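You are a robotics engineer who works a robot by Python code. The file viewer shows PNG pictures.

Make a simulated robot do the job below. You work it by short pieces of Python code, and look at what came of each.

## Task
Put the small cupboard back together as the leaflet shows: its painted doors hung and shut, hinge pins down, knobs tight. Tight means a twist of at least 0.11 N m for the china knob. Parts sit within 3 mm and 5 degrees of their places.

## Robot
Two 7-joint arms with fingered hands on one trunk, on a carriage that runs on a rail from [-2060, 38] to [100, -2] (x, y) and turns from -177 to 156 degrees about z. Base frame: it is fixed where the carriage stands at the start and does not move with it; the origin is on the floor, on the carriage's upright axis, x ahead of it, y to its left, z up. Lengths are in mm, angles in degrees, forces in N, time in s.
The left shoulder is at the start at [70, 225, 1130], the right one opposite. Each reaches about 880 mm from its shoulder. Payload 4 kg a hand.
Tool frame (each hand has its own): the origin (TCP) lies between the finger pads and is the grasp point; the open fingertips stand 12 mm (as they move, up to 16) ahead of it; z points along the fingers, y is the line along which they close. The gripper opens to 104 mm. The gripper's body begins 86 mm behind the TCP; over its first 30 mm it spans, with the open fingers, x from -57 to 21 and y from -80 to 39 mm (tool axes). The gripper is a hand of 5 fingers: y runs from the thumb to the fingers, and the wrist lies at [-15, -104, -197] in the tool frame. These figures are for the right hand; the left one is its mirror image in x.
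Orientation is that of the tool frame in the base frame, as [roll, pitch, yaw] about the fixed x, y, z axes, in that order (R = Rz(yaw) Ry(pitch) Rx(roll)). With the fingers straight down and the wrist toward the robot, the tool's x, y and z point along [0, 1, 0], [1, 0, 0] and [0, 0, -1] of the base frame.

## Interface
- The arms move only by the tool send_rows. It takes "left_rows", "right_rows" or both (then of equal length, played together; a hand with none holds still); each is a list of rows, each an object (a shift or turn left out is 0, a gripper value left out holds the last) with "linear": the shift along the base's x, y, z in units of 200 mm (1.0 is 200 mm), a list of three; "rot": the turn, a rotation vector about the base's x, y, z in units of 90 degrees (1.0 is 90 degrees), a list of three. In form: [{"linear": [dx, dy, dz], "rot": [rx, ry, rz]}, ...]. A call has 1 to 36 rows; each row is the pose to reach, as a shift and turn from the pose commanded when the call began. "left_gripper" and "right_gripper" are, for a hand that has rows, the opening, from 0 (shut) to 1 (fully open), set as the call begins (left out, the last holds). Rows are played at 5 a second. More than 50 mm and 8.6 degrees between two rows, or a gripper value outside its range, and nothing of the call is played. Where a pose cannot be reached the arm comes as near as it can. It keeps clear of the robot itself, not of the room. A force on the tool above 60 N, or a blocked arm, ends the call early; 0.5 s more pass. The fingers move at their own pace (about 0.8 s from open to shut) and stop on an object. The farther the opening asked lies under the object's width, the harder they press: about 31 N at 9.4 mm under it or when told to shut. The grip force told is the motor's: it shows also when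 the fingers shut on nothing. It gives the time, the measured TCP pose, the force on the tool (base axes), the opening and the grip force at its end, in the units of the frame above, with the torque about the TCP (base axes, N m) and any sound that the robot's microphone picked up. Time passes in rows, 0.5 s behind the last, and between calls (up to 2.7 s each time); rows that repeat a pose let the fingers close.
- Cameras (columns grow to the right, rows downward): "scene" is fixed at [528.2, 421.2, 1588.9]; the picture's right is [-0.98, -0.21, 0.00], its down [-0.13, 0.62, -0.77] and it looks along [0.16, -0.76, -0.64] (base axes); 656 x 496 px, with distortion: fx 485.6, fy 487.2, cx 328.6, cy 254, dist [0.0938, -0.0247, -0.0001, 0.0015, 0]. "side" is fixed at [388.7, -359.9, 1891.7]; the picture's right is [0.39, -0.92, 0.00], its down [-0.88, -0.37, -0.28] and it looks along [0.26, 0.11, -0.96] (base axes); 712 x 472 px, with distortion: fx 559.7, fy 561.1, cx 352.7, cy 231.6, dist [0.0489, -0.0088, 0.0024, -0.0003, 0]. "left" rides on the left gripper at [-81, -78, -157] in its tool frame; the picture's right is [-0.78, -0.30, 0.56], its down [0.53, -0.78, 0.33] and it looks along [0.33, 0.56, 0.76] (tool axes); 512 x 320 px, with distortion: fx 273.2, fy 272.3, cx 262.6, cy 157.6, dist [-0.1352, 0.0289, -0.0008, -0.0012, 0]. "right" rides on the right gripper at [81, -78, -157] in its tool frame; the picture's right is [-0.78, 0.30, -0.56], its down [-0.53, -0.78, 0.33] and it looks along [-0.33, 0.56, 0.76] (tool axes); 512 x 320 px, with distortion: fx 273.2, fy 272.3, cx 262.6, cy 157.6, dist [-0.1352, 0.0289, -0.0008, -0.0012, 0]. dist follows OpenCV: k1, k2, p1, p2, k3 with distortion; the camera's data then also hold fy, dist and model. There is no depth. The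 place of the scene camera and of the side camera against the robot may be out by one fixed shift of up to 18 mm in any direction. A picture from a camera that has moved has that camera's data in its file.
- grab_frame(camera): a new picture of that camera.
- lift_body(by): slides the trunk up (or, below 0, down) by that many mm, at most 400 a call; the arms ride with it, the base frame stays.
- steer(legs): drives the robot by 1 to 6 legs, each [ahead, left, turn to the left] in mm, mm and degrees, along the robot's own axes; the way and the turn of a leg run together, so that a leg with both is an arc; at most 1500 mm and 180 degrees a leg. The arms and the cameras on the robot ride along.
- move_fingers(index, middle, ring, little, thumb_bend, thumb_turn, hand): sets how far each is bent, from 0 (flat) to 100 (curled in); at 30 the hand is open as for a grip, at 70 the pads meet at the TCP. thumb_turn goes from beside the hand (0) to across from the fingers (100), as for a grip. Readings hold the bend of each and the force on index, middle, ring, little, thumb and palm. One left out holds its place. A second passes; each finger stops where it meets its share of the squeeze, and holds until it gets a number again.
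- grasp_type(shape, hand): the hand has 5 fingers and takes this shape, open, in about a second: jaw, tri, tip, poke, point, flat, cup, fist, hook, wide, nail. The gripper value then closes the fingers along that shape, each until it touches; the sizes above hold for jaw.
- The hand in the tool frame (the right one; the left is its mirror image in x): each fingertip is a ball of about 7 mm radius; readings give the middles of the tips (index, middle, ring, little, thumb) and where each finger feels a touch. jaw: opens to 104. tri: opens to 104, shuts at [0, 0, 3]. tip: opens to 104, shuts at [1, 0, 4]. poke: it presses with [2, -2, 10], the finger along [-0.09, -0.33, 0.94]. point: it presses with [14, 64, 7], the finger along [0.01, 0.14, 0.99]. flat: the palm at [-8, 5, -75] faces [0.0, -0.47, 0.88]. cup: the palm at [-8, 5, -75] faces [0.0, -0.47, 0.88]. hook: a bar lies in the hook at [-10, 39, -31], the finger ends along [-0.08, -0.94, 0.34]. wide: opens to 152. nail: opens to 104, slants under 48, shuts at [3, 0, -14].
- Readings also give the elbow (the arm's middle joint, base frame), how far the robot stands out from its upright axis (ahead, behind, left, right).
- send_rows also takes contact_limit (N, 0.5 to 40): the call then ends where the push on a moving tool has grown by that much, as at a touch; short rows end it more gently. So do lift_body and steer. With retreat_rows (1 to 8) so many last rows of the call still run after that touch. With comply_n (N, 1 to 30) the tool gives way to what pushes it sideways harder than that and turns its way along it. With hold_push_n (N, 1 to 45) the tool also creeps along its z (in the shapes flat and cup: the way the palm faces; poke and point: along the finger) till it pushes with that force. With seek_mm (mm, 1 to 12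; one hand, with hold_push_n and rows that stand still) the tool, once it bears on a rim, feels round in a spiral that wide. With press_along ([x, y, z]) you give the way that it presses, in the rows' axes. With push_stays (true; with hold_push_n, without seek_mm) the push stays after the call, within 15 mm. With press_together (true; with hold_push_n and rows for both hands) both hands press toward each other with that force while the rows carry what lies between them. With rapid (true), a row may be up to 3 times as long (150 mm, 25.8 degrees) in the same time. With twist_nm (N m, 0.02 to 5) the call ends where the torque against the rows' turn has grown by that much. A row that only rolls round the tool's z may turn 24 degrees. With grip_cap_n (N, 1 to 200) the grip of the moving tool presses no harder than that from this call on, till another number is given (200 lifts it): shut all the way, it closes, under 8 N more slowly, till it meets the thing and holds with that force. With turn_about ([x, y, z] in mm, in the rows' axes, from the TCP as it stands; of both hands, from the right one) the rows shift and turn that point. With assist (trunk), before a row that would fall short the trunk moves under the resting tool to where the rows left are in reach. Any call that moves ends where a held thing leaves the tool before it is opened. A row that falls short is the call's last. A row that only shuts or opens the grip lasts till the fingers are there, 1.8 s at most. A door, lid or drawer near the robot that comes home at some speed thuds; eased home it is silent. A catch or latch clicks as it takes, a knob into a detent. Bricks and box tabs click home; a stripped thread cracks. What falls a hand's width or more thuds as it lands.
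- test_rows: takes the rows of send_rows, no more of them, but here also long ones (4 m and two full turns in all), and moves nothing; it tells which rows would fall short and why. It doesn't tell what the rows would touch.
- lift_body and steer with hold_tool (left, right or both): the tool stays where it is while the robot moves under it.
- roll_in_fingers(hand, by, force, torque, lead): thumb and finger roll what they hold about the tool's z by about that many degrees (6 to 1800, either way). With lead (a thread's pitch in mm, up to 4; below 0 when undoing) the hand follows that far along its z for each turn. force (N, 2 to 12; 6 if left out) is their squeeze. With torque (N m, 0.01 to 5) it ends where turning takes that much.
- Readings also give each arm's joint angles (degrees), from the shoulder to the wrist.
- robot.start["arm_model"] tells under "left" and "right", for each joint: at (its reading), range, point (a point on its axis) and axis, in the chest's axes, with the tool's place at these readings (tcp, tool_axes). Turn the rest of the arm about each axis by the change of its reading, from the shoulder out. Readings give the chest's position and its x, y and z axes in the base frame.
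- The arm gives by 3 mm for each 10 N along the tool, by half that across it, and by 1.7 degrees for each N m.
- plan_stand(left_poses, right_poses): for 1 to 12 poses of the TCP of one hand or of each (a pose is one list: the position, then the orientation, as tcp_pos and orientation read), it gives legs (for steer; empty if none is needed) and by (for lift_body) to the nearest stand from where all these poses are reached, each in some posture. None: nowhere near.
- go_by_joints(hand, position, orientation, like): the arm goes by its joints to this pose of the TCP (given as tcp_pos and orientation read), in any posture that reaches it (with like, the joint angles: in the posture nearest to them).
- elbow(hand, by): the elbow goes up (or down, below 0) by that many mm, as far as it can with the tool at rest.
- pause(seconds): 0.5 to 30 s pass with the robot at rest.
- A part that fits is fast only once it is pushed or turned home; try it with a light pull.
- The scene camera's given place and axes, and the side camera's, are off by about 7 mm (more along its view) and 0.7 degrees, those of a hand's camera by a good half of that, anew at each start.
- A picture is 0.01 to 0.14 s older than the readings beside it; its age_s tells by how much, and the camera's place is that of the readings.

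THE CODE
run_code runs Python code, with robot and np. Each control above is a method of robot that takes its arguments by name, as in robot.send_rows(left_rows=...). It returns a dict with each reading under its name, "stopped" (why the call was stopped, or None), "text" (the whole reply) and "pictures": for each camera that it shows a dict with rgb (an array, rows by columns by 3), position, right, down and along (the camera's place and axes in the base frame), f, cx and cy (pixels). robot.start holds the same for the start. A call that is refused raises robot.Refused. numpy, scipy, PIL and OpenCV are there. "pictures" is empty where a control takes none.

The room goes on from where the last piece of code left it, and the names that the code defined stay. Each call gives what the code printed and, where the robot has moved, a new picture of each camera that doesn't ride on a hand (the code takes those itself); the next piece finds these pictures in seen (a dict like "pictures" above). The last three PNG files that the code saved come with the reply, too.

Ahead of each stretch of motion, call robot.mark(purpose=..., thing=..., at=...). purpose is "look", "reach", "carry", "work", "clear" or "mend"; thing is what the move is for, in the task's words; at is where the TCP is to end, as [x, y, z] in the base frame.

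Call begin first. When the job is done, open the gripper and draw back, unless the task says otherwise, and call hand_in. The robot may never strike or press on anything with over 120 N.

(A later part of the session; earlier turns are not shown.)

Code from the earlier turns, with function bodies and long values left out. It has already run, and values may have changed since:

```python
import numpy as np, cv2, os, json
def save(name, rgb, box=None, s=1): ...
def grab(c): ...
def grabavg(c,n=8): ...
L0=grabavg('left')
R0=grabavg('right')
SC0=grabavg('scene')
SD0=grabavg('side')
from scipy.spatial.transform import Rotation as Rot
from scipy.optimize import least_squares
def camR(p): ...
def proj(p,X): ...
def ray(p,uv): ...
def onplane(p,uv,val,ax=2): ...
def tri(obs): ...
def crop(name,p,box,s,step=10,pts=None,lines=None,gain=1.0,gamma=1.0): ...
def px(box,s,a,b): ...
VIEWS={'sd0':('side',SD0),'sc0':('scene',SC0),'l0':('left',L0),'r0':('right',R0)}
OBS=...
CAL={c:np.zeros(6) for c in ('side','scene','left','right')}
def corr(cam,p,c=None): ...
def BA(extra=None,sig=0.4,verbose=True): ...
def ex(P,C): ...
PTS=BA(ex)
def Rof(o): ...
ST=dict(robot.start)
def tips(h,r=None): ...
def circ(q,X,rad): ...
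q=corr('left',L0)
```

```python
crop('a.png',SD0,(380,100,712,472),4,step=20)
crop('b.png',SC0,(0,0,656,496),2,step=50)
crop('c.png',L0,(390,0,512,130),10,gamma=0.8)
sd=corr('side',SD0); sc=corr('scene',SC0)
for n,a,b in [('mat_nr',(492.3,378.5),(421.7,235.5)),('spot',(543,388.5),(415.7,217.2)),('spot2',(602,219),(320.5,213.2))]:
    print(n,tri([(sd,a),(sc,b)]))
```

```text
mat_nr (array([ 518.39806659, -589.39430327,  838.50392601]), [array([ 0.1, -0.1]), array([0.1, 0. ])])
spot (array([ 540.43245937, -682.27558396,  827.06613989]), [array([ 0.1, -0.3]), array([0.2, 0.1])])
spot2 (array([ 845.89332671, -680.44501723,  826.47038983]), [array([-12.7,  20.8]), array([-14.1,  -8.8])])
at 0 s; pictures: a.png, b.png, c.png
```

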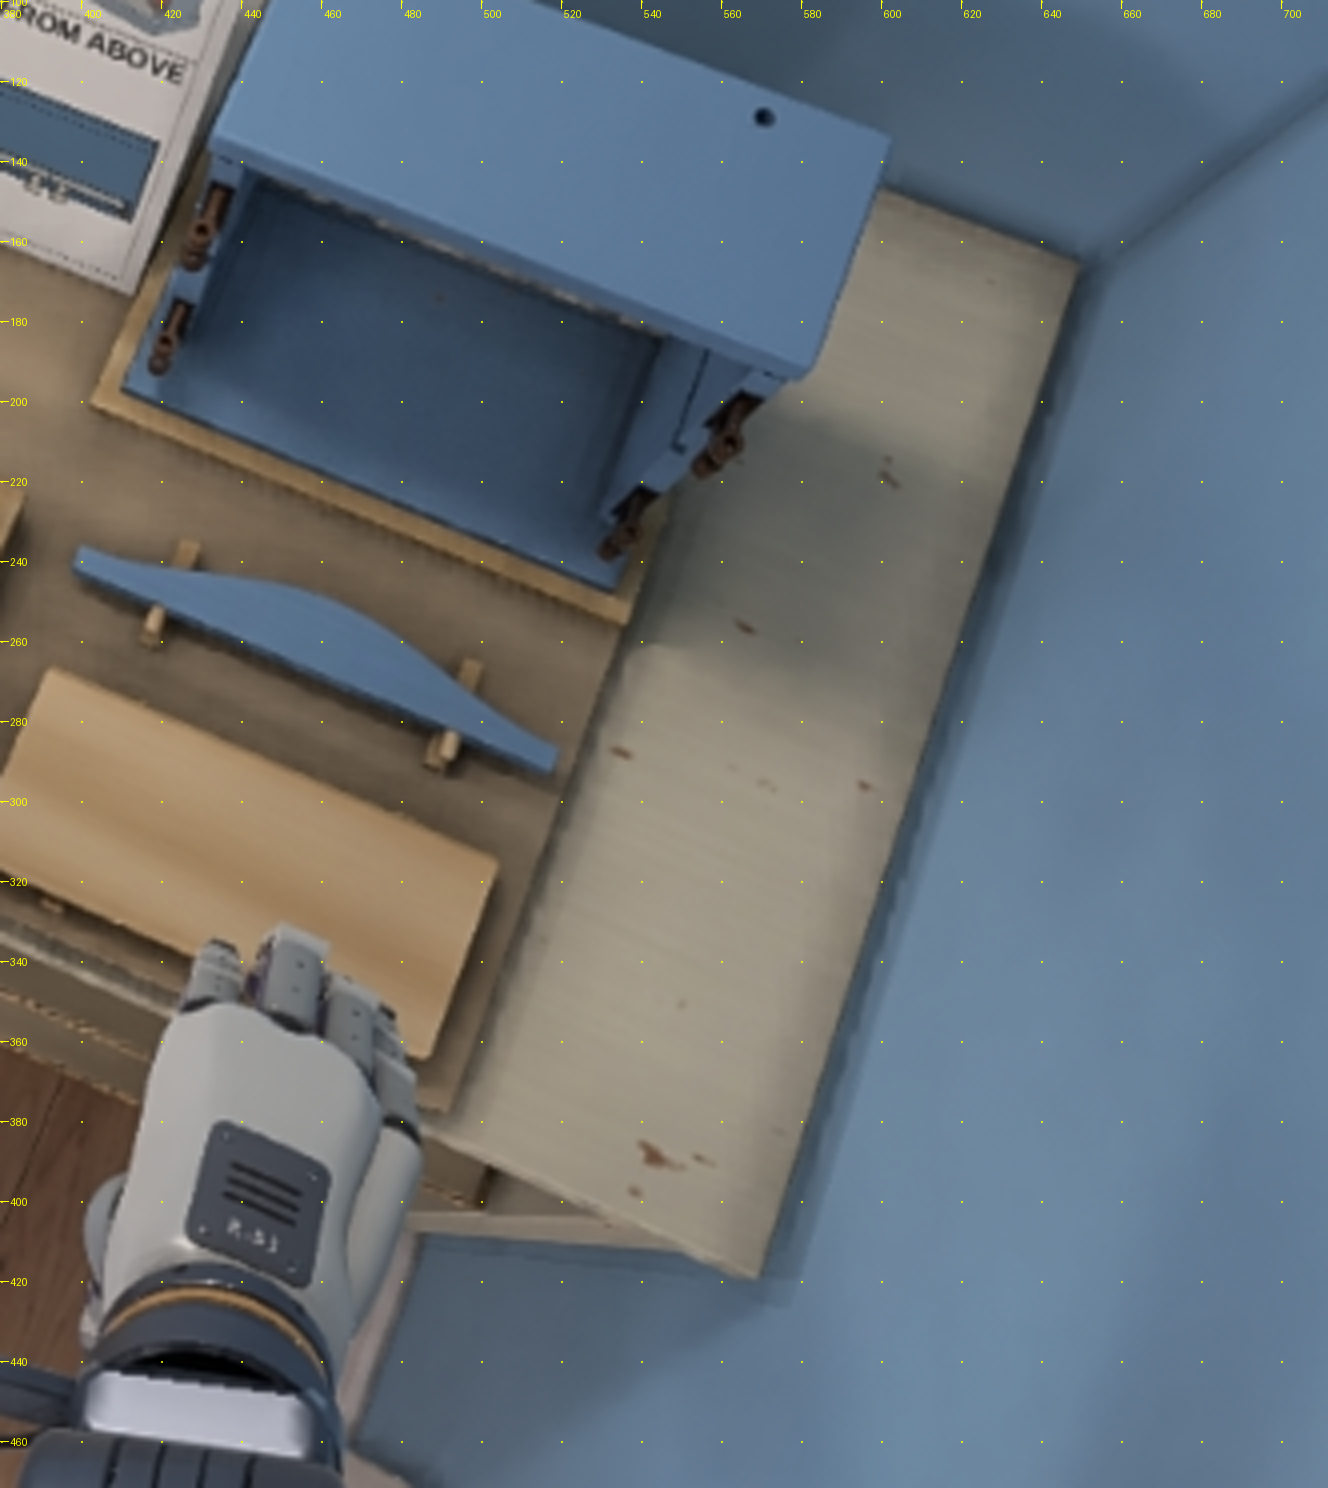

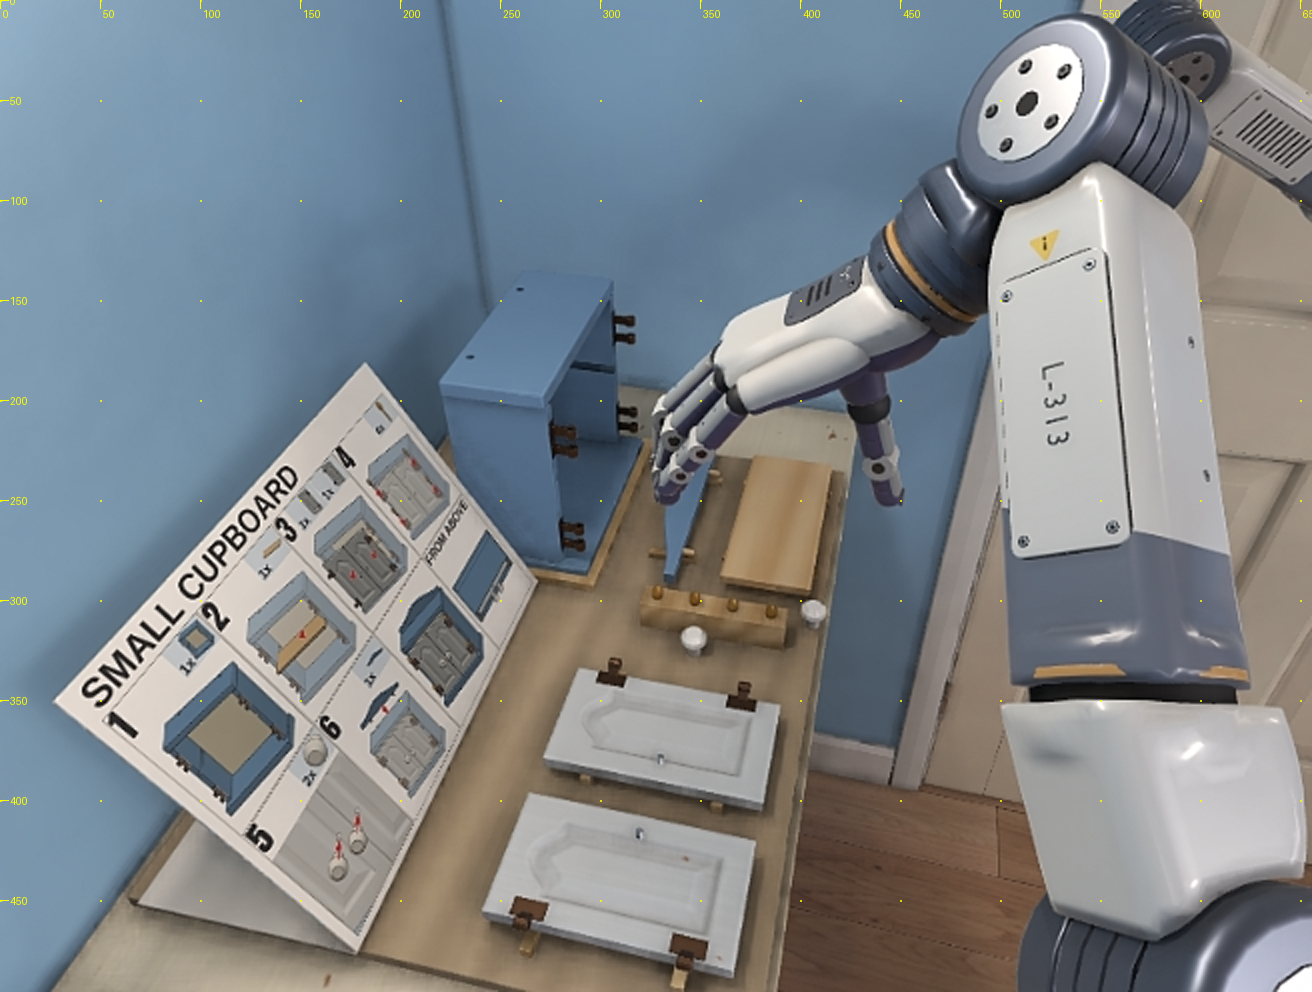

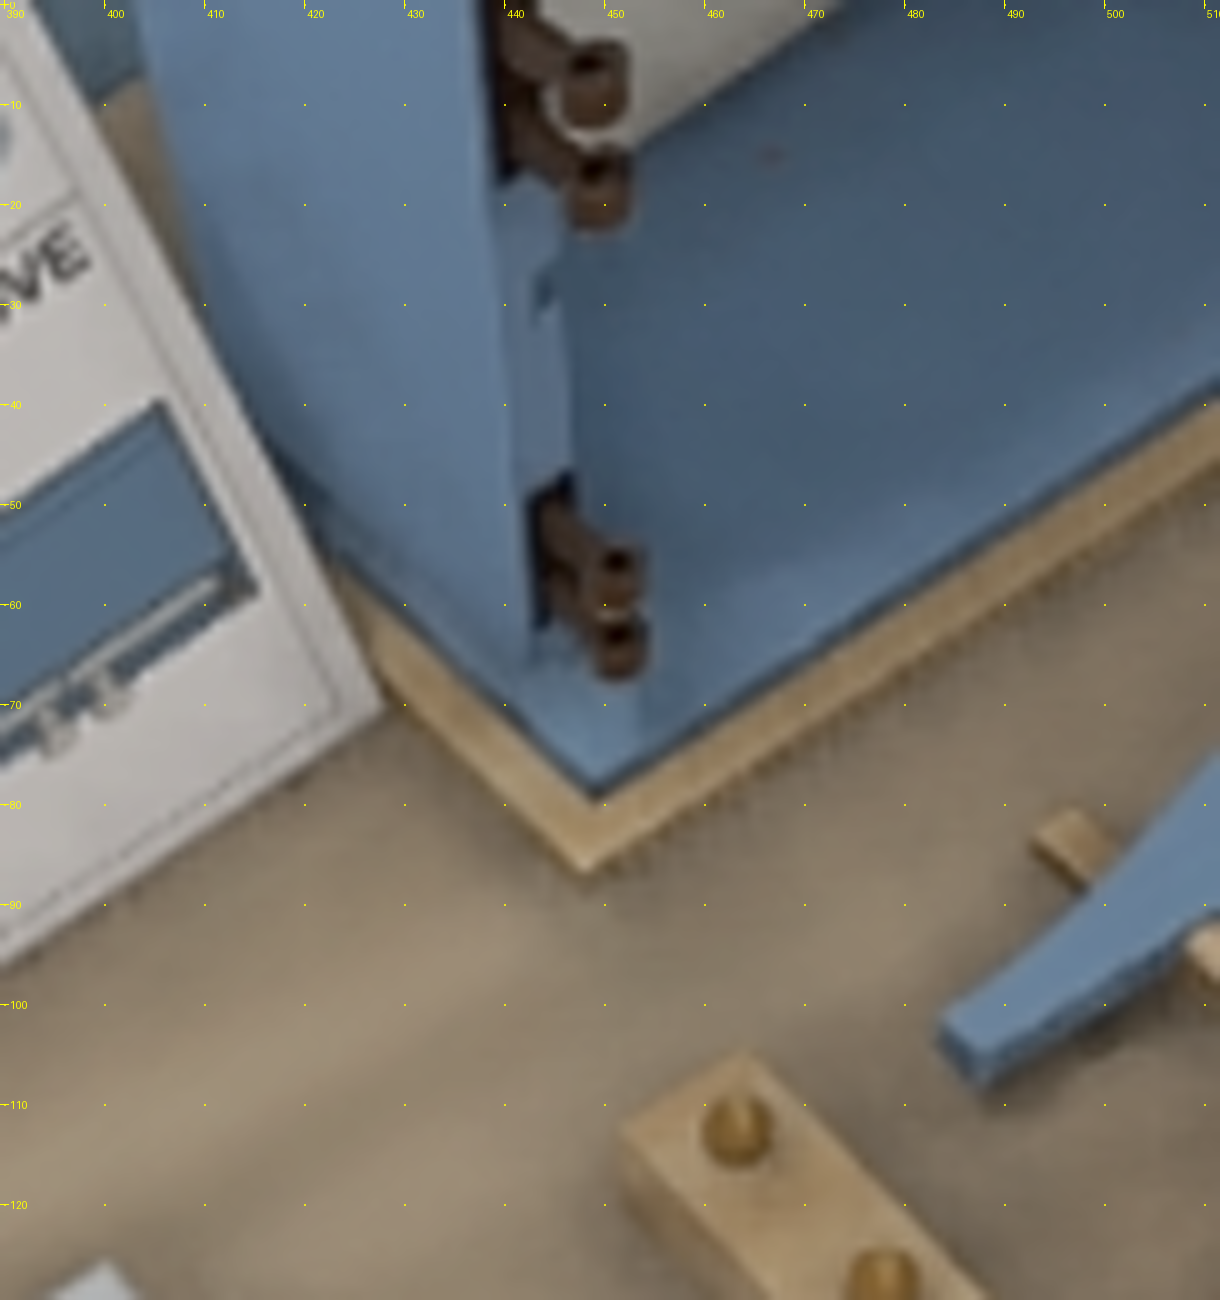

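```python
OBS['B_fl']['l0']=(449.2,78.3); OBS['F_fl']['l0']=(448,86.3); OBS['LF_br']['l0']=(428,70.5); OBS['hLL']['l0']=(451.2,55.5); OBS['hUL']['l0']=(448.7,5.9)
OBS['CR_lt']['l0']=(483.3,101.5); OBS['CR_lb']['l0']=(488,105.5); OBS['BK_fl']['l0']=(451.5,112.3); OBS['BK_fr']['l0']=(464,104.3)
OBS['bspot']=dict(sd0=(489.3,174),l0=(466.7,15))
OBS['tspot']=dict(sd0=(543,388.5),sc0=(415.7,217.2))
OBS['mat_nr']=dict(sd0=(492.3,378.5),sc0=(421.7,235.5))
PTS=BA(ex)
sd=corr('side',SD0); sc=corr('scene',SC0); l0=corr('left',L0); r0=corr('right',R0)
def zline(p,uv,xy):
    # height on vertical line through xy seen at uv
    d=ray(p,uv); o=p['position']; t=((np.array(xy[:2])-o[:2])@d[:2])/(d[:2]@d[:2]); X=o+t*d; return X
print('table corners',onplane(sd,[(569.5,419.5),(649.5,165),(490,384),(163,237)],827).round(1))
print('shelf bottom corner',zline(sc,(404.8,297.6),PTS['SH_nl']),zline(sc,(360,290.3),PTS['SH_fl']))
print('door bottom corner',zline(sc,(380.6,405.3),PTS['DR_bi']),zline(sc,(271.5,382.6),PTS['DR_ti']),zline(sc,(366.3,489),PTS['DL_bo']))
print('block bottom',zline(sc,(391,324.3),PTS['BK_nl']),zline(sc,(320,312.5),PTS['BK_fl']))
print('top underside',zline(sc,(271.6,203.7),PTS['T_fl']),zline(sc,(220.3,197.8),PTS['T_bl']))
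print('groove',onplane(sc,[(306.8,182.8),(306.8,186.5),(287,180)],-558,1).round(1))
```

```text
side [ 4.71 -1.16 -7.94  0.34 -0.01  0.38]
scene [ 7.4  -6.11  1.48  0.27  1.09  0.35]
left [-0.63 -1.33 -2.19 -0.24 -0.31 -0.2 ]
right [-2.48  0.32  2.02 -0.08 -0.08  0.07]
DL_to [749.6  65.1 864. ] {}
DL_ti [747.9 -42.2 863.9] {}
DL_bi [548.9 -39.5 863.9] {'sd0': (np.float64(-0.4), np.float64(-0.8))}
DL_bo [550.5  68.2 864. ] {}
DL_spot [603.  -12.2 862.3] {}
DR_ti [747.1 -78.  864. ] {}
DR_to [ 746.5 -184.8  864.1] {}
DR_bo [ 546.8 -183.2  863.9] {}
DR_bi [548.5 -75.7 863.9] {}
P1 [ 690.3 -286.8  881. ] {}
P2 [ 650.5 -286.5  881. ] {}
P3 [ 611.1 -286.1  881.1] {}
P4 [ 571.7 -285.3  881.1] {}
K1 [ 643.9 -250.1  861.8] {}
K2 [ 530.2 -314.7  861.7] {}
SH_fl [ 633.4 -343.3  863.9] {}
SH_nl [ 536.2 -342.9  863.9] {}
SH_fr [ 630.7 -567.3  863.9] {}
SH_nr [ 532.7 -566.3  863.9] {}
T_fl [ 809.3 -324.9 1080.9] {}
T_bl [ 916.9 -327.  1080.8] {}
T_br [ 914.3 -574.  1080.7] {}
T_fr [ 808.  -573.8 1080.9] {'r0': (np.float64(-0.2), np.float64(0.8))}
H_l [ 904.  -376.5 1080.9] {}
H_r [ 902.5 -525.6 1080.9] {}
B_fl [ 777.4 -322.7  859.8] {}
F_fl [ 766.8 -311.3  853. ] {}
CR_lb [ 682.3 -335.4  860.7] {'r0': (np.float64(0.6), np.float64(-1.0))}
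CR_lt [ 694.8 -334.7  862.7] {}
BK_nl [ 555.7 -272.1  875.4] {'sc0': (np.float64(-0.6), np.float64(-0.2))}
BK_nr [ 555.4 -298.1  875.8] {}
BK_fl [ 705.9 -273.8  873.9] {}
BK_fr [ 706.  -300.8  873.6] {}
LF_br [ 830.6 -309.   846.7] {}
hUL [ 787.9 -335.4 1039.9] {}
hLL [ 787.6 -335.5  913.7] {}
hUR [ 784.6 -563.3 1039.8] {}
hLR [ 784.6 -563.3  913.7] {}
scrL [644.  -21.3 874.4] {}
scrR [642.9 -95.2 874.6] {}
bspot [ 883.6 -450.3  861.1] {}
tspot [ 540.  -681.2  828.2] {}
mat_nr [ 518.  -588.6  839.6] {}
table corners [[ 508.  -740.6  827. ]
 [1046.  -745.2  827. ]
 [ 508.6 -590.5  827. ]
 [ 518.1   96.3  827. ]]
shelf bottom corner [ 535.57881041 -342.90713903  854.65022875] [ 632.57434432 -343.37260655  855.13956743]
door bottom corner [549.06145194 -75.69035821 851.77587616] [747.27515817 -77.92043144 851.66459045] [550.38265788  68.22076501 853.36054409]
block bottom [ 555.11989382 -272.17610949  842.45397625] [ 705.47740789 -273.87247704  840.45086636]
top underside [ 809.91332448 -324.68041011 1066.86903811] [ 916.86207999 -327.03386736 1063.48327752]
groove [[ 805.4 -558.   974.8]
 [ 805.8 -558.   964.4]
 [ 855.  -558.   976.1]]
at 0 s; pictures: none, as the robot has not moved
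```

```python
crop('a.png',SC0,(315,70,515,265),7)
crop('b.png',R0,(190,90,400,320),6,lines=[circ(r0,X,7) for X in tips('right')])
Tl=np.array(ST['left_tcp_pos']); RL=Rof(ST['left_orientation'])
def tool_l(uv,xt): 
    X=onplane(sc,np.array(uv,float)-np.array([2.2,1.5]),Tl[1]+xt,1); return ((X-Tl)@RL).round(1)
for n,uv,xt in [('midPIP',(328,199.5),11),('midMCP',(356,173),11),('kn',(362,162),11),('b1',(368,155),11),('b2',(381,148),11),('b3',(400,141),11),('b4',(432,130),11),('ringPIP',(336.4,220),36),('litPIP',(350.2,226.5),50),('litDIP',(340,237.8),50),('thIP',(438.6,233.8),8),('thMP',(434,205),8),('thbase',(432,185),12),('wrist',(513,52),55)]:
    print(n,tool_l(uv,xt))
```

```text
midPIP [ 11.   67.9 -49.4]
midMCP [ 11.   38.2 -85.2]
kn [ 11.   32.5 -98.3]
b1 [  11.    26.8 -106.5]
b2 [  11.    14.5 -115.3]
b3 [  11.    -3.  -124.2]
b4 [  11.   -31.  -137.7]
ringPIP [ 36.   53.1 -42.2]
litPIP [ 50.   35.7 -46.6]
litDIP [ 50.   46.2 -30.5]
thIP [  8.  -52.6 -20.4]
thMP [  8.  -43.2 -55.8]
thbase [ 12.  -38.3 -81.3]
wrist [  55.   -79.7 -220.6]
at 0 s; pictures: a.png, b.png
```

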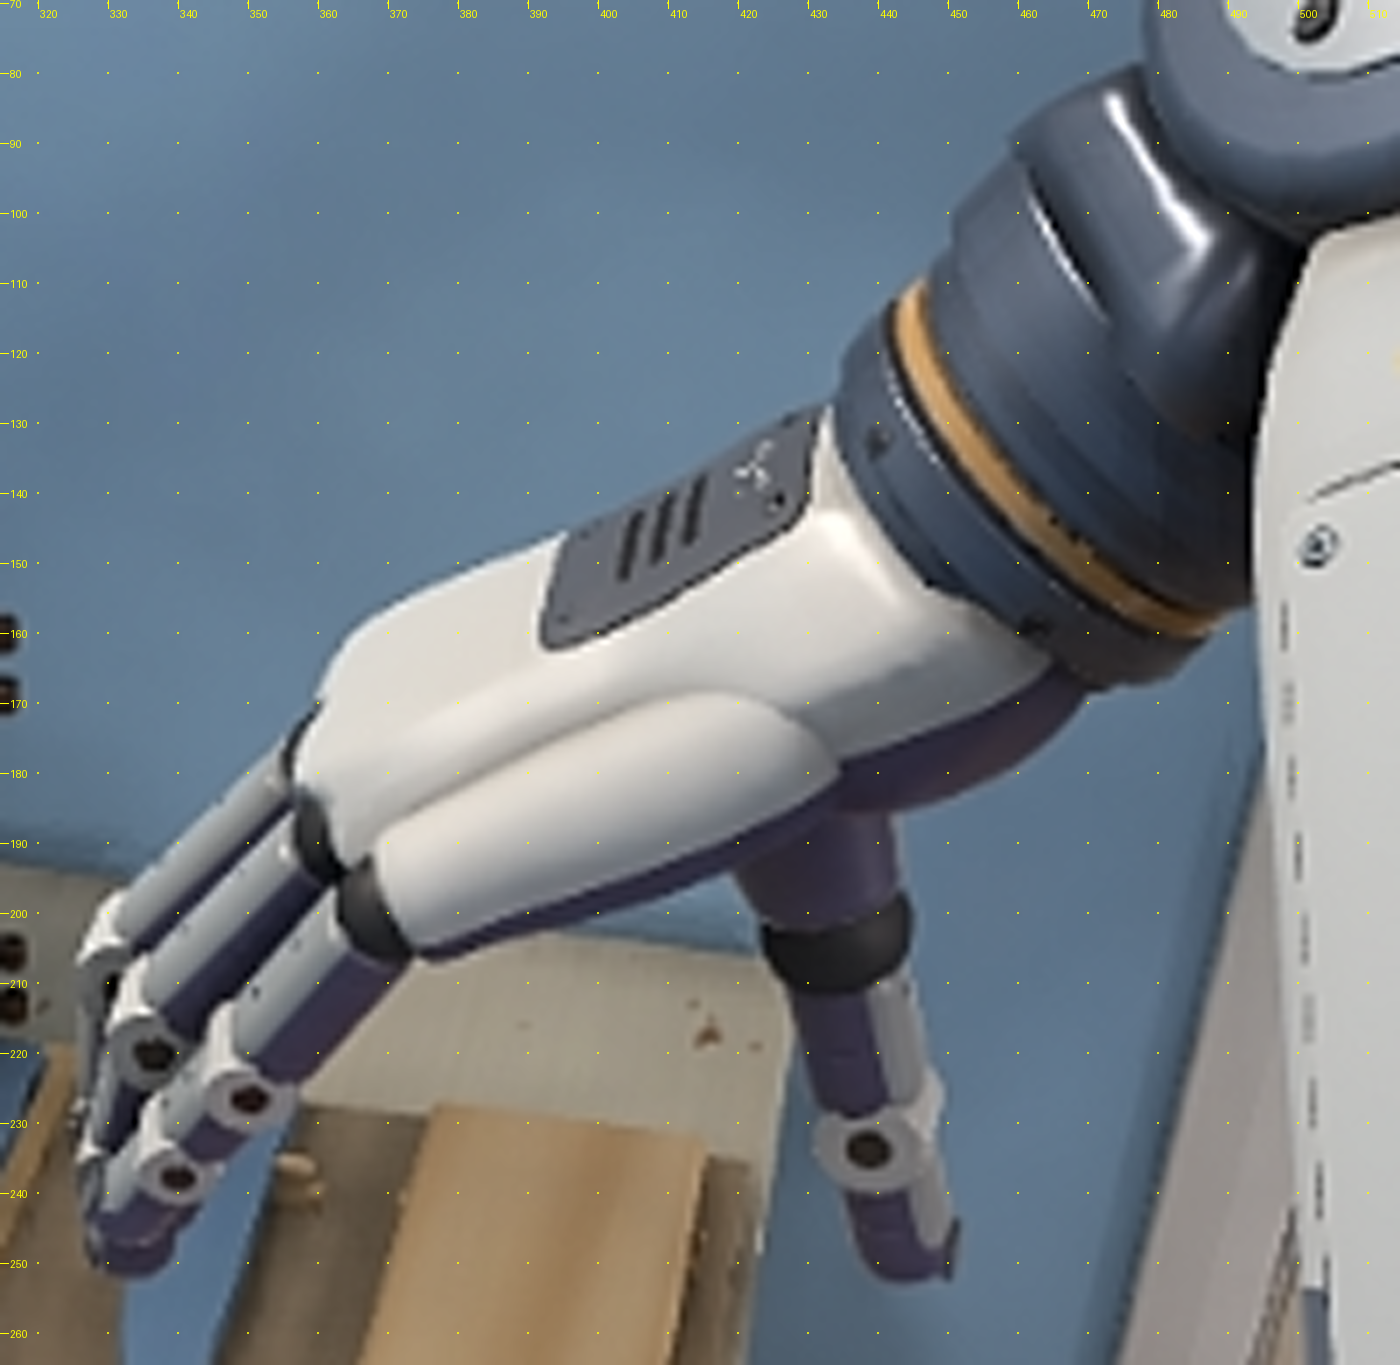

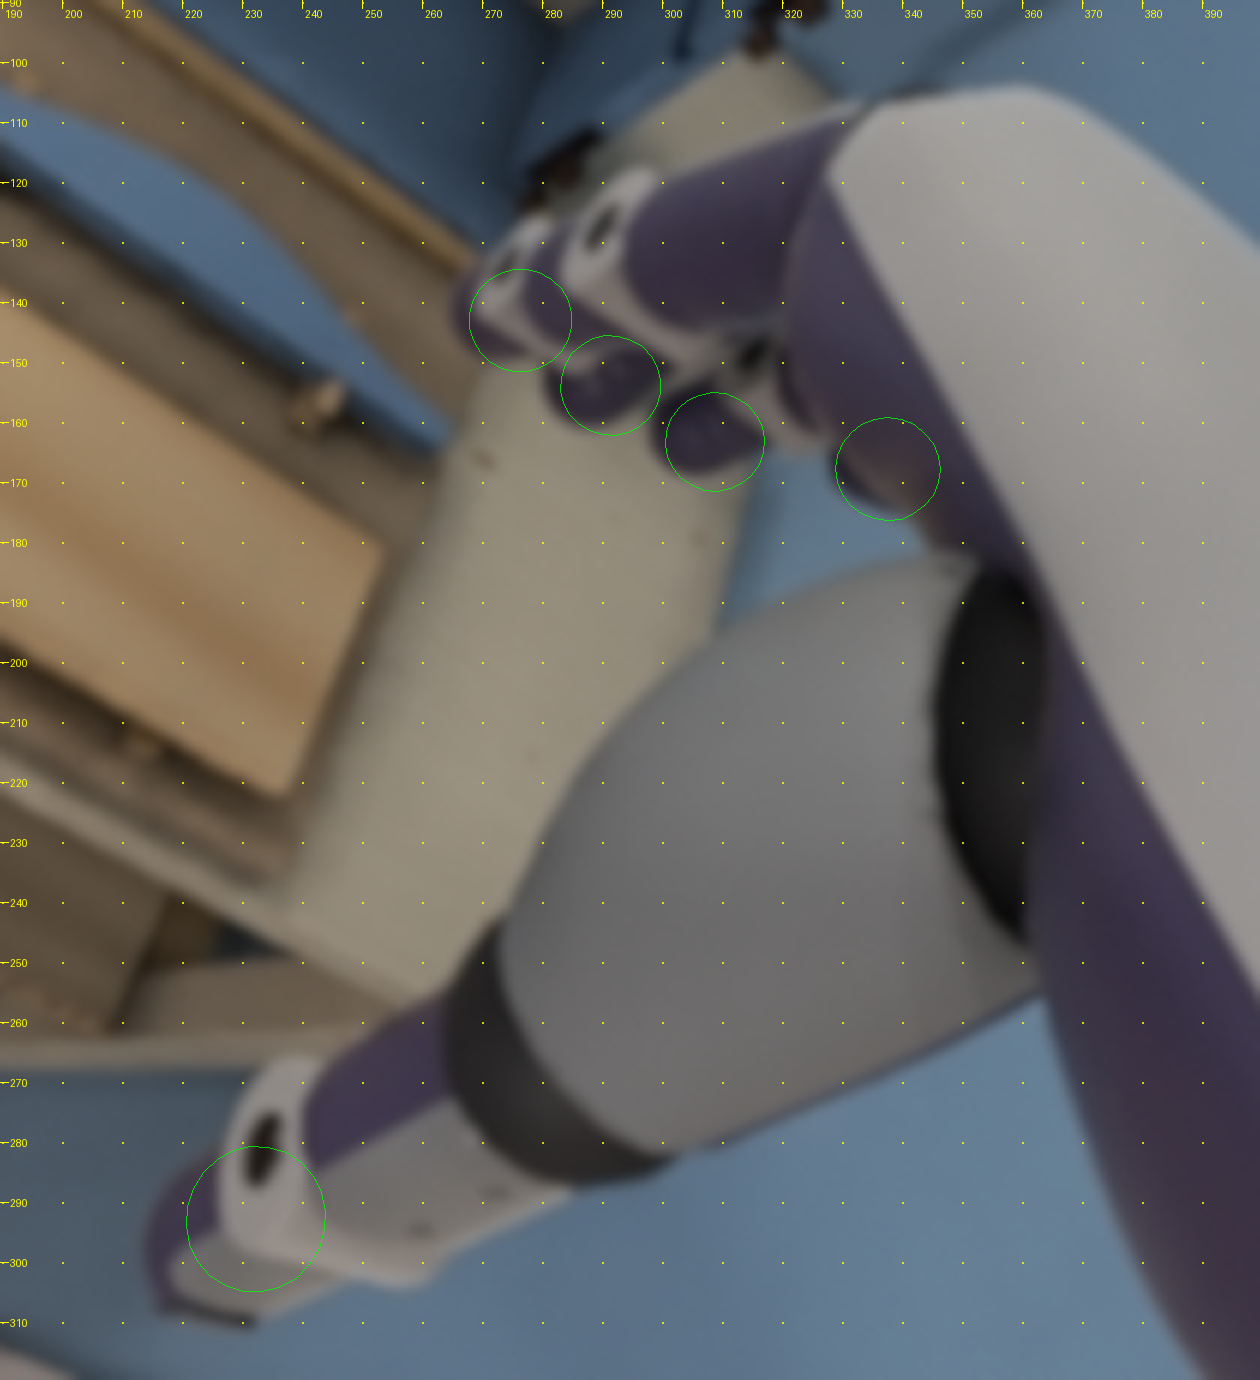

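```python
AM=robot.start['arm_model']
def fk(h,q,full=False):
    m=AM[h]; R=np.eye(3); t=np.zeros(3); P=[];A=[]
    for i in range(7):
        a=np.array(m['axis'][i]); a=a/np.linalg.norm(a); p=np.array(m['point'][i])
        P.append(R@p+t); A.append(R@a)
        Ri=Rot.from_rotvec(a*np.radians(q[i]-m['at'][i])).as_matrix()
        t=R@(p-Ri@p)+t; R=R@Ri
    T=R@np.array(m['tcp'])+t; Rt=R@np.array(m['tool_axes']).T
    return (T,Rt,np.array(P),np.array(A)) if full else (T,Rt)
def Rz(a): return Rot.from_euler('z',a,degrees=True).as_matrix()
def Ry(a): return Rot.from_euler('y',a,degrees=True).as_matrix()
def Rx(a): return Rot.from_euler('x',a,degrees=True).as_matrix()
def eul(R): return Rot.from_matrix(R).as_euler('xyz',degrees=True)
def ik(h,T,R,stand,q0,it=60,wnull=0.0):
    # stand=(x,y,heading,chest z)
    C=Rz(stand[2]); T=C.T@(np.array(T,float)-np.array([stand[0],stand[1],stand[3]])); R=C.T@R
    rg=np.array(AM[h]['range']); q=np.array(q0,float); mid=rg.mean(1); hw=(rg[:,1]-rg[:,0])/2
    for k in range(it):
        t,r,P,A=fk(h,q,True)
        e=np.r_[(T-t)/300,Rot.from_matrix(R@r.T).as_rotvec()]
        if np.linalg.norm(e)<2e-4 and (wnull==0 or k>it*0.7): break
        J=np.vstack([np.cross(A,t-P).T/300,A.T])
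        W=np.ones(7)
        for _ in range(2):
            Jw=J*W; Ji=Jw.T@np.linalg.inv(Jw@Jw.T+1e-4*np.eye(6)); dq=W*(Ji@e)
            if wnull and k<it*0.7: dq+=(np.eye(7)-np.linalg.pinv(J)@J)@(-wnull*((q-mid)/hw)**5)
            bad=((q<=rg[:,0]+1.01)&(dq<0))|((q>=rg[:,1]-1.01)&(dq>0))
            if not bad.any(): break
            W[bad]=0
        s=min(1,0.4/max(np.abs(dq).max(),1e-9)); q=np.clip(q+np.degrees(dq*s),rg[:,0]+1,rg[:,1]-1)
    t,r,P,A=fk(h,q,True)
    err=np.linalg.norm(T-t)+300*np.linalg.norm(Rot.from_matrix(R@r.T).as_rotvec())
    return q,err,P@C.T+np.array([stand[0],stand[1],stand[3]])
def frame(z,y):
    z=np.array(z,float); z/=np.linalg.norm(z); y=np.array(y,float); y-=z*(y@z); y/=np.linalg.norm(y); return np.c_[np.cross(y,z),y,z]
def margin(h,q):
    rg=np.array(AM[h]['range']); return np.minimum(q-rg[:,0],rg[:,1]-q).min()
DOWN=frame([0,0,-1],[1,0,0])
def rowto(T0,R0,T,R): return dict(linear=list((np.array(T,float)-T0)/200),rot=list(np.degrees(Rot.from_matrix(R@R0.T).as_rotvec())/90))
t=robot.test_rows(right_rows=[rowto(np.array(ST['right_tcp_pos']),Rof(ST['right_orientation']),[584,-455,900],DOWN),rowto(np.array(ST['right_tcp_pos']),Rof(ST['right_orientation']),[790,-450,970],DOWN)])
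print(t)
print(robot.plan_stand(right_poses=[[584,-455,860,180,0,90],[790,-450,970,180,0,90]]))
print(ik('right',[584,-455,860],DOWN,(100,0,0,1130),ST['right_joint angles']))
print(ik('right',[790,-455,970],DOWN,(100,0,0,1130),ST['right_joint angles']))
```

```text
{'stopped': None, 'text': 'right hand would fall short: row 2 (row 2: joint 1, 2 at its end (1 is at the shoulder); short by 39.0 mm and 0.0 degrees; another posture of the arm reaches the last pose; with assist the robot looks for a place from which the rows are in reach)\nright fingertips at the last pose, as now bent (base frame): [[847.0, -444.0, 967.0], [848.0, -461.0, 966.0], [848.0, -478.0, 970.0], [846.0, -493.0, 989.0], [730.0, -450.0, 968.0]]', 'right hand would fall short': 'row 2 (row 2: joint 1, 2 at its end (1 is at the shoulder); short by 39.0 mm and 0.0 degrees; another posture of the arm reaches the last pose; with assist the robot looks for a place from which the rows are in reach)', 'right fingertips at the last pose, as now bent (base frame)': [[847.0, -444.0, 967.0], [848.0, -461.0, 966.0], [848.0, -478.0, 970.0], [846.0, -493.0, 989.0], [730.0, -450.0, 968.0]], 'pictures': {}}
{'stopped': None, 'text': 'legs: [[100.3, -1.9, 0.0], [0.0, 0.0, 15.0]]\nby: 0.0', 'legs': [[100.3, -1.9, 0.0], [0.0, 0.0, 15.0]], 'by': 0.0, 'pictures': {}}
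(array([ -3.79439992,  59.37047685,  14.30672466, 112.24888704,  55.94520374, -73.09188534,  12.62966607]), np.float64(0.0037840952272249154), array([[ 170.        , -155.        , 1130.        ],
       [ 170.        , -225.        , 1130.        ],
       [ 166.50816973, -312.74656662, 1078.14166251],
       [ 178.14420092, -520.11718883,  960.11671675],
       [ 279.19611182, -515.57667704,  985.51661943],
       [ 479.49929067, -470.02566622, 1057.19808115],
       [ 512.60047757, -470.0202207 , 1013.29897642]]))
(array([-57.09858789, 131.11416563,  35.92039914,  67.1898121 , 117.50124994, -37.63500716,   5.97474471]), np.float64(0.06654258716710273), array([[ 170.        , -155.        , 1130.        ],
       [ 170.        , -225.        , 1130.        ],
       [ 226.26837987, -301.84774979, 1166.45864478],
       [ 373.96182396, -473.44301197, 1242.67919692],
       [ 476.27315732, -483.85554014, 1225.32320879],
       [ 685.48113945, -470.00307161, 1167.23173499],
       [ 718.58567073, -469.99918694, 1123.33515205]]))
at 0 s; pictures: scene, side
```

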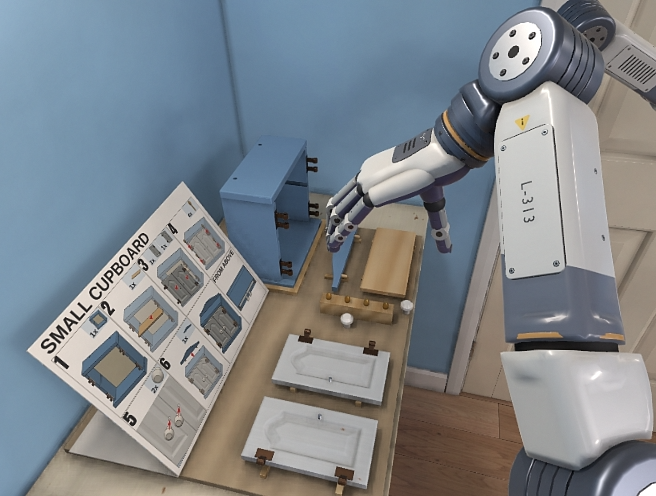

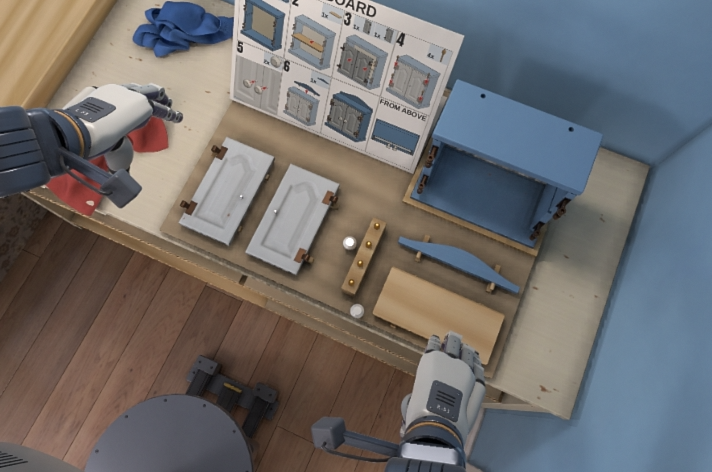

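```python
rng=np.random.default_rng(0)
def sols(h,T,R,stand,n=14):
    out=[]
    for k in range(n):
        q0=np.array([rng.uniform(-10,110),rng.uniform(0,85),rng.uniform(-90,90),rng.uniform(30,110),rng.uniform(-120,120),rng.uniform(-90,90),rng.uniform(-120,120)])
        q,e,P=ik(h,T,R,stand,q0,it=40,wnull=0.15)
        if e<1 and q[1]<90: out.append((margin(h,q),q,P))
    out.sort(key=lambda a:-a[0]); return out
def rep(name,h,T,R,stands):
    print(name,h)
    for s in stands:
        o=sols(h,T,R,s,8)
        if not o: print('   ',s,'none'); continue
        seen_=[]
        for m,q,P in o:
            key=q[5]>0
            if key in seen_: continue
            seen_.append(key); print('   ',s,'m',round(m),q.round().astype(int),'elbow',P[3].round().astype(int))
stands=[(100,-2,0,1130),(100,-2,0,1300),(100,-2,-25,1250)]
import time; t0=time.time()
rep('shelf pick','right',[584,-455,860],DOWN,stands)
rep('shelf put','right',[790,-450,970],DOWN,stands)
rep('doorL pick','right',[650,14,860],frame([0,0,-1],[0,-1,0]),stands)
rep('doorR pick','right',[650,-130,860],frame([0,0,-1],[0,-1,0]),stands)
rep('doorL put','right',[800,-395,960],frame([1,0,0],[0,-1,0]),stands)
rep('doorR put','right',[790,-505,960],frame([1,.2,0],[0,-1,0]),stands)
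print(time.time()-t0)
```

```text
shelf pick right
    (100, -2, 0, 1130) m 20 [ -24   84   15  113 -115   50 -152] elbow [ 176 -566 1095]
    (100, -2, 0, 1130) m 14 [  14   25   29  113   32 -101  -15] elbow [ 263 -378  839]
    (100, -2, 0, 1300) m 46 [ -2  67 -20  98  47 -38  25] elbow [ 183 -537 1159]
    (100, -2, 0, 1300) m 14 [   1   20   25   98 -148   72  158] elbow [ 192 -350  983]
    (100, -2, -25, 1250) m 49 [ 32  28 -29  86  40 -66  -2] elbow [ 164 -449 1002]
shelf put right
    (100, -2, 0, 1130) m 53 [ 87  57 -78  68  78 -62  12] elbow [ 370 -502 1123]
    (100, -2, 0, 1130) m 15 [101  -8 101  68 110  68 113] elbow [ 504 -201 1189]
    (100, -2, 0, 1300) m 61 [ 66  54 -73  63  72 -45  11] elbow [ 370 -490 1219]
    (100, -2, 0, 1300) m 19 [ 87  -4 112  63 121  55 103] elbow [ 510 -221 1277]
    (100, -2, -25, 1250) none
doorL pick right
    (100, -2, 0, 1130) m 13 [  99  -10 -119   63  -81  102  -22] elbow [ 499 -149 1170]
    (100, -2, 0, 1130) m 9 [  95   -9 -112   63   92 -106  158] elbow [ 503 -158 1151]
    (100, -2, 0, 1300) m 2 [  43  -21  -40   43  -15 -113  127] elbow [ 396  -93 1083]
    (100, -2, 0, 1300) m 1 [ 42 -22 -37  43 161 113 -55] elbow [ 391  -88 1081]
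    (100, -2, -25, 1250) none
doorR pick right
    (100, -2, 0, 1130) m 19 [ 105   11 -124   86  -86   96  -22] elbow [ 499 -275 1205]
    (100, -2, 0, 1300) m 16 [  72   12 -107   71 -116   99  -24] elbow [ 489 -277 1192]
    (100, -2, 0, 1300) m 6 [  26  -17  -12   71  -47 -109   97] elbow [ 332 -123 1019]
    (100, -2, -25, 1250) none
doorL put right
    (100, -2, 0, 1130) m 31 [ 21   8   3  95 130  42 -41] elbow [ 307 -276  822]
    (100, -2, 0, 1130) m 26 [ 21  15  -4  95 -49 -48 146] elbow [ 305 -312  829]
    (100, -2, 0, 1300) m 10 [ 22 -13  33  70  41  13  27] elbow [ 313 -163  998]
    (100, -2, 0, 1300) m 1 [ 32 -22  55  70 140 -13 -90] elbow [ 350 -115 1033]
    (100, -2, -25, 1250) m 16 [ 37  -7 -26  49  94  36   8] elbow [ 286 -282  992]
doorR put right
    (100, -2, 0, 1130) m 48 [ 17  25  11  90 -13 -26 122] elbow [ 279 -375  844]
    (100, -2, 0, 1130) m 14 [ 42  67 -59  90 150  48  18] elbow [ 279 -532 1025]
    (100, -2, 0, 1300) m 41 [16 18 13 64 65  9 39] elbow [ 278 -335  996]
    (100, -2, 0, 1300) m 37 [  17   16   16   64 -127   -7 -133] elbow [ 281 -325  993]
    (100, -2, -25, 1250) m 36 [  60   19  -87   44  -54  -37 -136] elbow [ 288 -437 1085]
    (100, -2, -25, 1250) m 34 [ 44  11 -38  44  93  20  32] elbow [ 269 -386 1020]
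7.058200359344482
at 0 s; pictures: none, as the robot has not moved
```

```python
stands=[(100,-2,0,1200),(100,-2,20,1200),(100,-2,35,1200)]
rep('doorL pick cup','right',[650,14,860],frame([0,0,-1],[0,-1,0]),stands)
rep('doorR pick cup','right',[650,-130,860],frame([0,0,-1],[0,-1,0]),stands)
rep('doorL put cup','right',[800,-395,960],frame([1,0,0],[0,-1,0]),stands)
rep('doorR put cup','right',[790,-505,960],frame([1,.2,0],[0,-1,0]),stands)
rep('shelf pick','right',[584,-455,860],DOWN,stands)
rep('shelf put','right',[790,-450,970],DOWN,stands)
rep('crest put','right',[903,-480,1098],frame([.26,0,-.97],[1,0,0]),stands)
stands=[(100,-2,-10,1200),(100,-2,-25,1200),(100,-2,-40,1200)]
rep('doorL pick pron','left',[670,14,860],frame([0.12,0,-1],[0,-1,0]),stands)
rep('doorR pick pron','left',[640,-130,860],frame([0.12,0,-1],[0,-1,0]),stands)
rep('doorL put pron','left',[800,-395,985],frame([1,0,-.12],[0,-1,0]),stands)
rep('doorR put pron','left',[790,-505,950],frame([1,.2,-.12],[0,-1,0]),stands)
```

```text
doorL pick cup right
    (100, -2, 0, 1200) m 13 [  87  -10 -115   58  -93  102  -22] elbow [ 500 -148 1174]
    (100, -2, 20, 1200) m 16 [  93   18 -119   84  -88   99   -6] elbow [ 582 -161 1205]
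    (100, -2, 35, 1200) m 12 [  89   43 -113   99  -94  103    2] elbow [ 626 -175 1187]
doorR pick cup right
    (100, -2, 0, 1200) m 19 [  93   11 -120   81  -95   96  -20] elbow [ 507 -277 1208]
    (100, -2, 0, 1200) m 12 [  87   14 -110   81   76 -103  159] elbow [ 503 -293 1174]
    (100, -2, 20, 1200) m 16 [  93   42 -119  102 -100   99   -9] elbow [ 564 -302 1204]
    (100, -2, 20, 1200) m 4 [  81   45 -103  102   72 -109  168] elbow [ 555 -319 1157]
    (100, -2, 35, 1200) m 4 [  25  -19   36  114  -72 -106   62] elbow [353  25 913]
    (100, -2, 35, 1200) m 3 [111 -20 143 114  22  26 -81] elbow [ 479  117 1298]
doorL put cup right
    (100, -2, 0, 1200) m 40 [ 18  17  -8  87 121  45 -18] elbow [ 288 -322  895]
    (100, -2, 0, 1200) m 20 [ 19  -3  14  87 -66 -26 146] elbow [ 298 -214  884]
    (100, -2, 20, 1200) m 32 [  3   9  31 101 127  32 -34] elbow [ 296 -237  867]
    (100, -2, 20, 1200) m 28 [  47   77  -87  101  -21  -87 -144] elbow [ 421 -473 1136]
    (100, -2, 35, 1200) m 33 [-18  19  42 106 131  41 -19] elbow [ 286 -296  894]
    (100, -2, 35, 1200) m 19 [ 16  -4  73 106   0 -17  74] elbow [366 -86 874]
doorR put cup right
    (100, -2, 0, 1200) m 42 [ 16  19  15  82 -21 -15 124] elbow [ 275 -342  897]
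    (100, -2, 0, 1200) m 9 [  70  -14  108   82 -143   53  150] elbow [ 483 -166 1080]
    (100, -2, 20, 1200) m 46 [ -5  23  43  91  -6 -14 115] elbow [ 280 -330  892]
    (100, -2, 20, 1200) m 27 [-18  38  30  91 137  23  -7] elbow [ 257 -415  945]
    (100, -2, 35, 1200) m 39 [ -8  16  72  92  43 -17  61] elbow [ 320 -260  881]
    (100, -2, 35, 1200) m 30 [  -6   16   74   92 -134   19 -124] elbow [ 326 -253  879]
shelf pick right
    (100, -2, 0, 1200) m 36 [-10  69   1 108  55 -53  21] elbow [ 168 -544 1075]
    (100, -2, 0, 1200) m 28 [  13   86  -36  108 -123   38 -144] elbow [ 194 -565 1168]
    (100, -2, 20, 1200) m 30 [-36  34  55 114  54 -71  -4] elbow [ 173 -433  972]
    (100, -2, 35, 1200) m 27 [-39  18  78 112  57 -77 -18] elbow [ 198 -360  950]
shelf put right
    (100, -2, 0, 1200) m 44 [ 56  47 -33  68  54 -71   4] elbow [ 377 -470 1081]
    (100, -2, 0, 1200) m 6 [  89   58  -94   68  -97   49 -166] elbow [ 369 -504 1195]
    (100, -2, 20, 1200) m 52 [ -3  76  15  83  68 -63  10] elbow [ 370 -496 1121]
    (100, -2, 20, 1200) m 5 [ -20   85   20   83 -103   53 -167] elbow [ 368 -505 1170]
    (100, -2, 35, 1200) m 33 [-21  54  64  86  52 -82  -7] elbow [ 404 -413 1024]
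crest put right
    (100, -2, 0, 1200) m 32 [ 81  15  36  34  -6 -67 -36] elbow [ 493 -329 1167]
    (100, -2, 20, 1200) m 56 [ 58  72 -27  58  68 -59  -5] elbow [ 451 -455 1155]
    (100, -2, 35, 1200) m 41 [109  41  90  63 123  70 101] elbow [ 612 -207 1278]
    (100, -2, 35, 1200) m 39 [-27  76  63  63  69 -63  -9] elbow [ 461 -432 1140]
doorL pick pron left
    (100, -2, -10, 1200) m 51 [ 53  40 -61  93  80 -61 -41] elbow [ 463  370 1042]
    (100, -2, -25, 1200) m 38 [ 62  67 -81 106  90 -42 -36] elbow [ 511  391 1133]
    (100, -2, -25, 1200) m 35 [  18   39  -11  106 -114   80  135] elbow [438 323 953]
    (100, -2, -40, 1200) m 29 [-11  47  17 115  71 -76 -44] elbow [441 335 972]
    (100, -2, -40, 1200) m 29 [-32  85   9 115 -88  36 143] elbow [ 517  384 1165]
doorR pick pron left
    (100, -2, -10, 1200) m 36 [ 44  13 -47  88  55 -74 -34] elbow [457 228 968]
    (100, -2, -10, 1200) m 12 [ 74  24 -92  88 -99  44 160] elbow [ 530  274 1112]
    (100, -2, -25, 1200) m 42 [ 44  39 -53 102  63 -63 -20] elbow [ 524  273 1013]
    (100, -2, -25, 1200) m 23 [  24    9  -12  102 -141   92  136] elbow [418 155 900]
    (100, -2, -40, 1200) m 30 [  85   68 -111  114   68  -31    3] elbow [ 606  269 1181]
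    (100, -2, -40, 1200) m 25 [  11   29   -2  114 -131   86  147] elbow [460 202 910]
doorL put pron left
    (100, -2, -10, 1200) none
    (100, -2, -25, 1200) m 23 [ 70   0 -88  55 -20 -44  13] elbow [ 539   17 1085]
    (100, -2, -25, 1200) m 3 [ 43 -20 -21  55 136  23 139] elbow [417 -35 981]
    (100, -2, -40, 1200) m 45 [ 60  22 -72  75 -23 -52   2] elbow [ 585   29 1044]
doorR put pron left
    (100, -2, -10, 1200) none
    (100, -2, -25, 1200) none
    (100, -2, -40, 1200) none
at 0 s; pictures: none, as the robot has not moved
```

```python
crop('a.png',SD0,(0,0,240,330),4,step=20)
crop('b.png',L0,(100,120,330,320),5,step=10)
print(onplane(sd,[(127,0),(20,195),(163,237)],828).round(1))
crop('c.png',SC0,(268,150,328,285),11,gamma=0.7,step=5)
```

```text
[[970.9 429.7 828. ]
 [484.2 396.6 828. ]
 [518.   95.8 828. ]]
at 0 s; pictures: a.png, b.png, c.png
```

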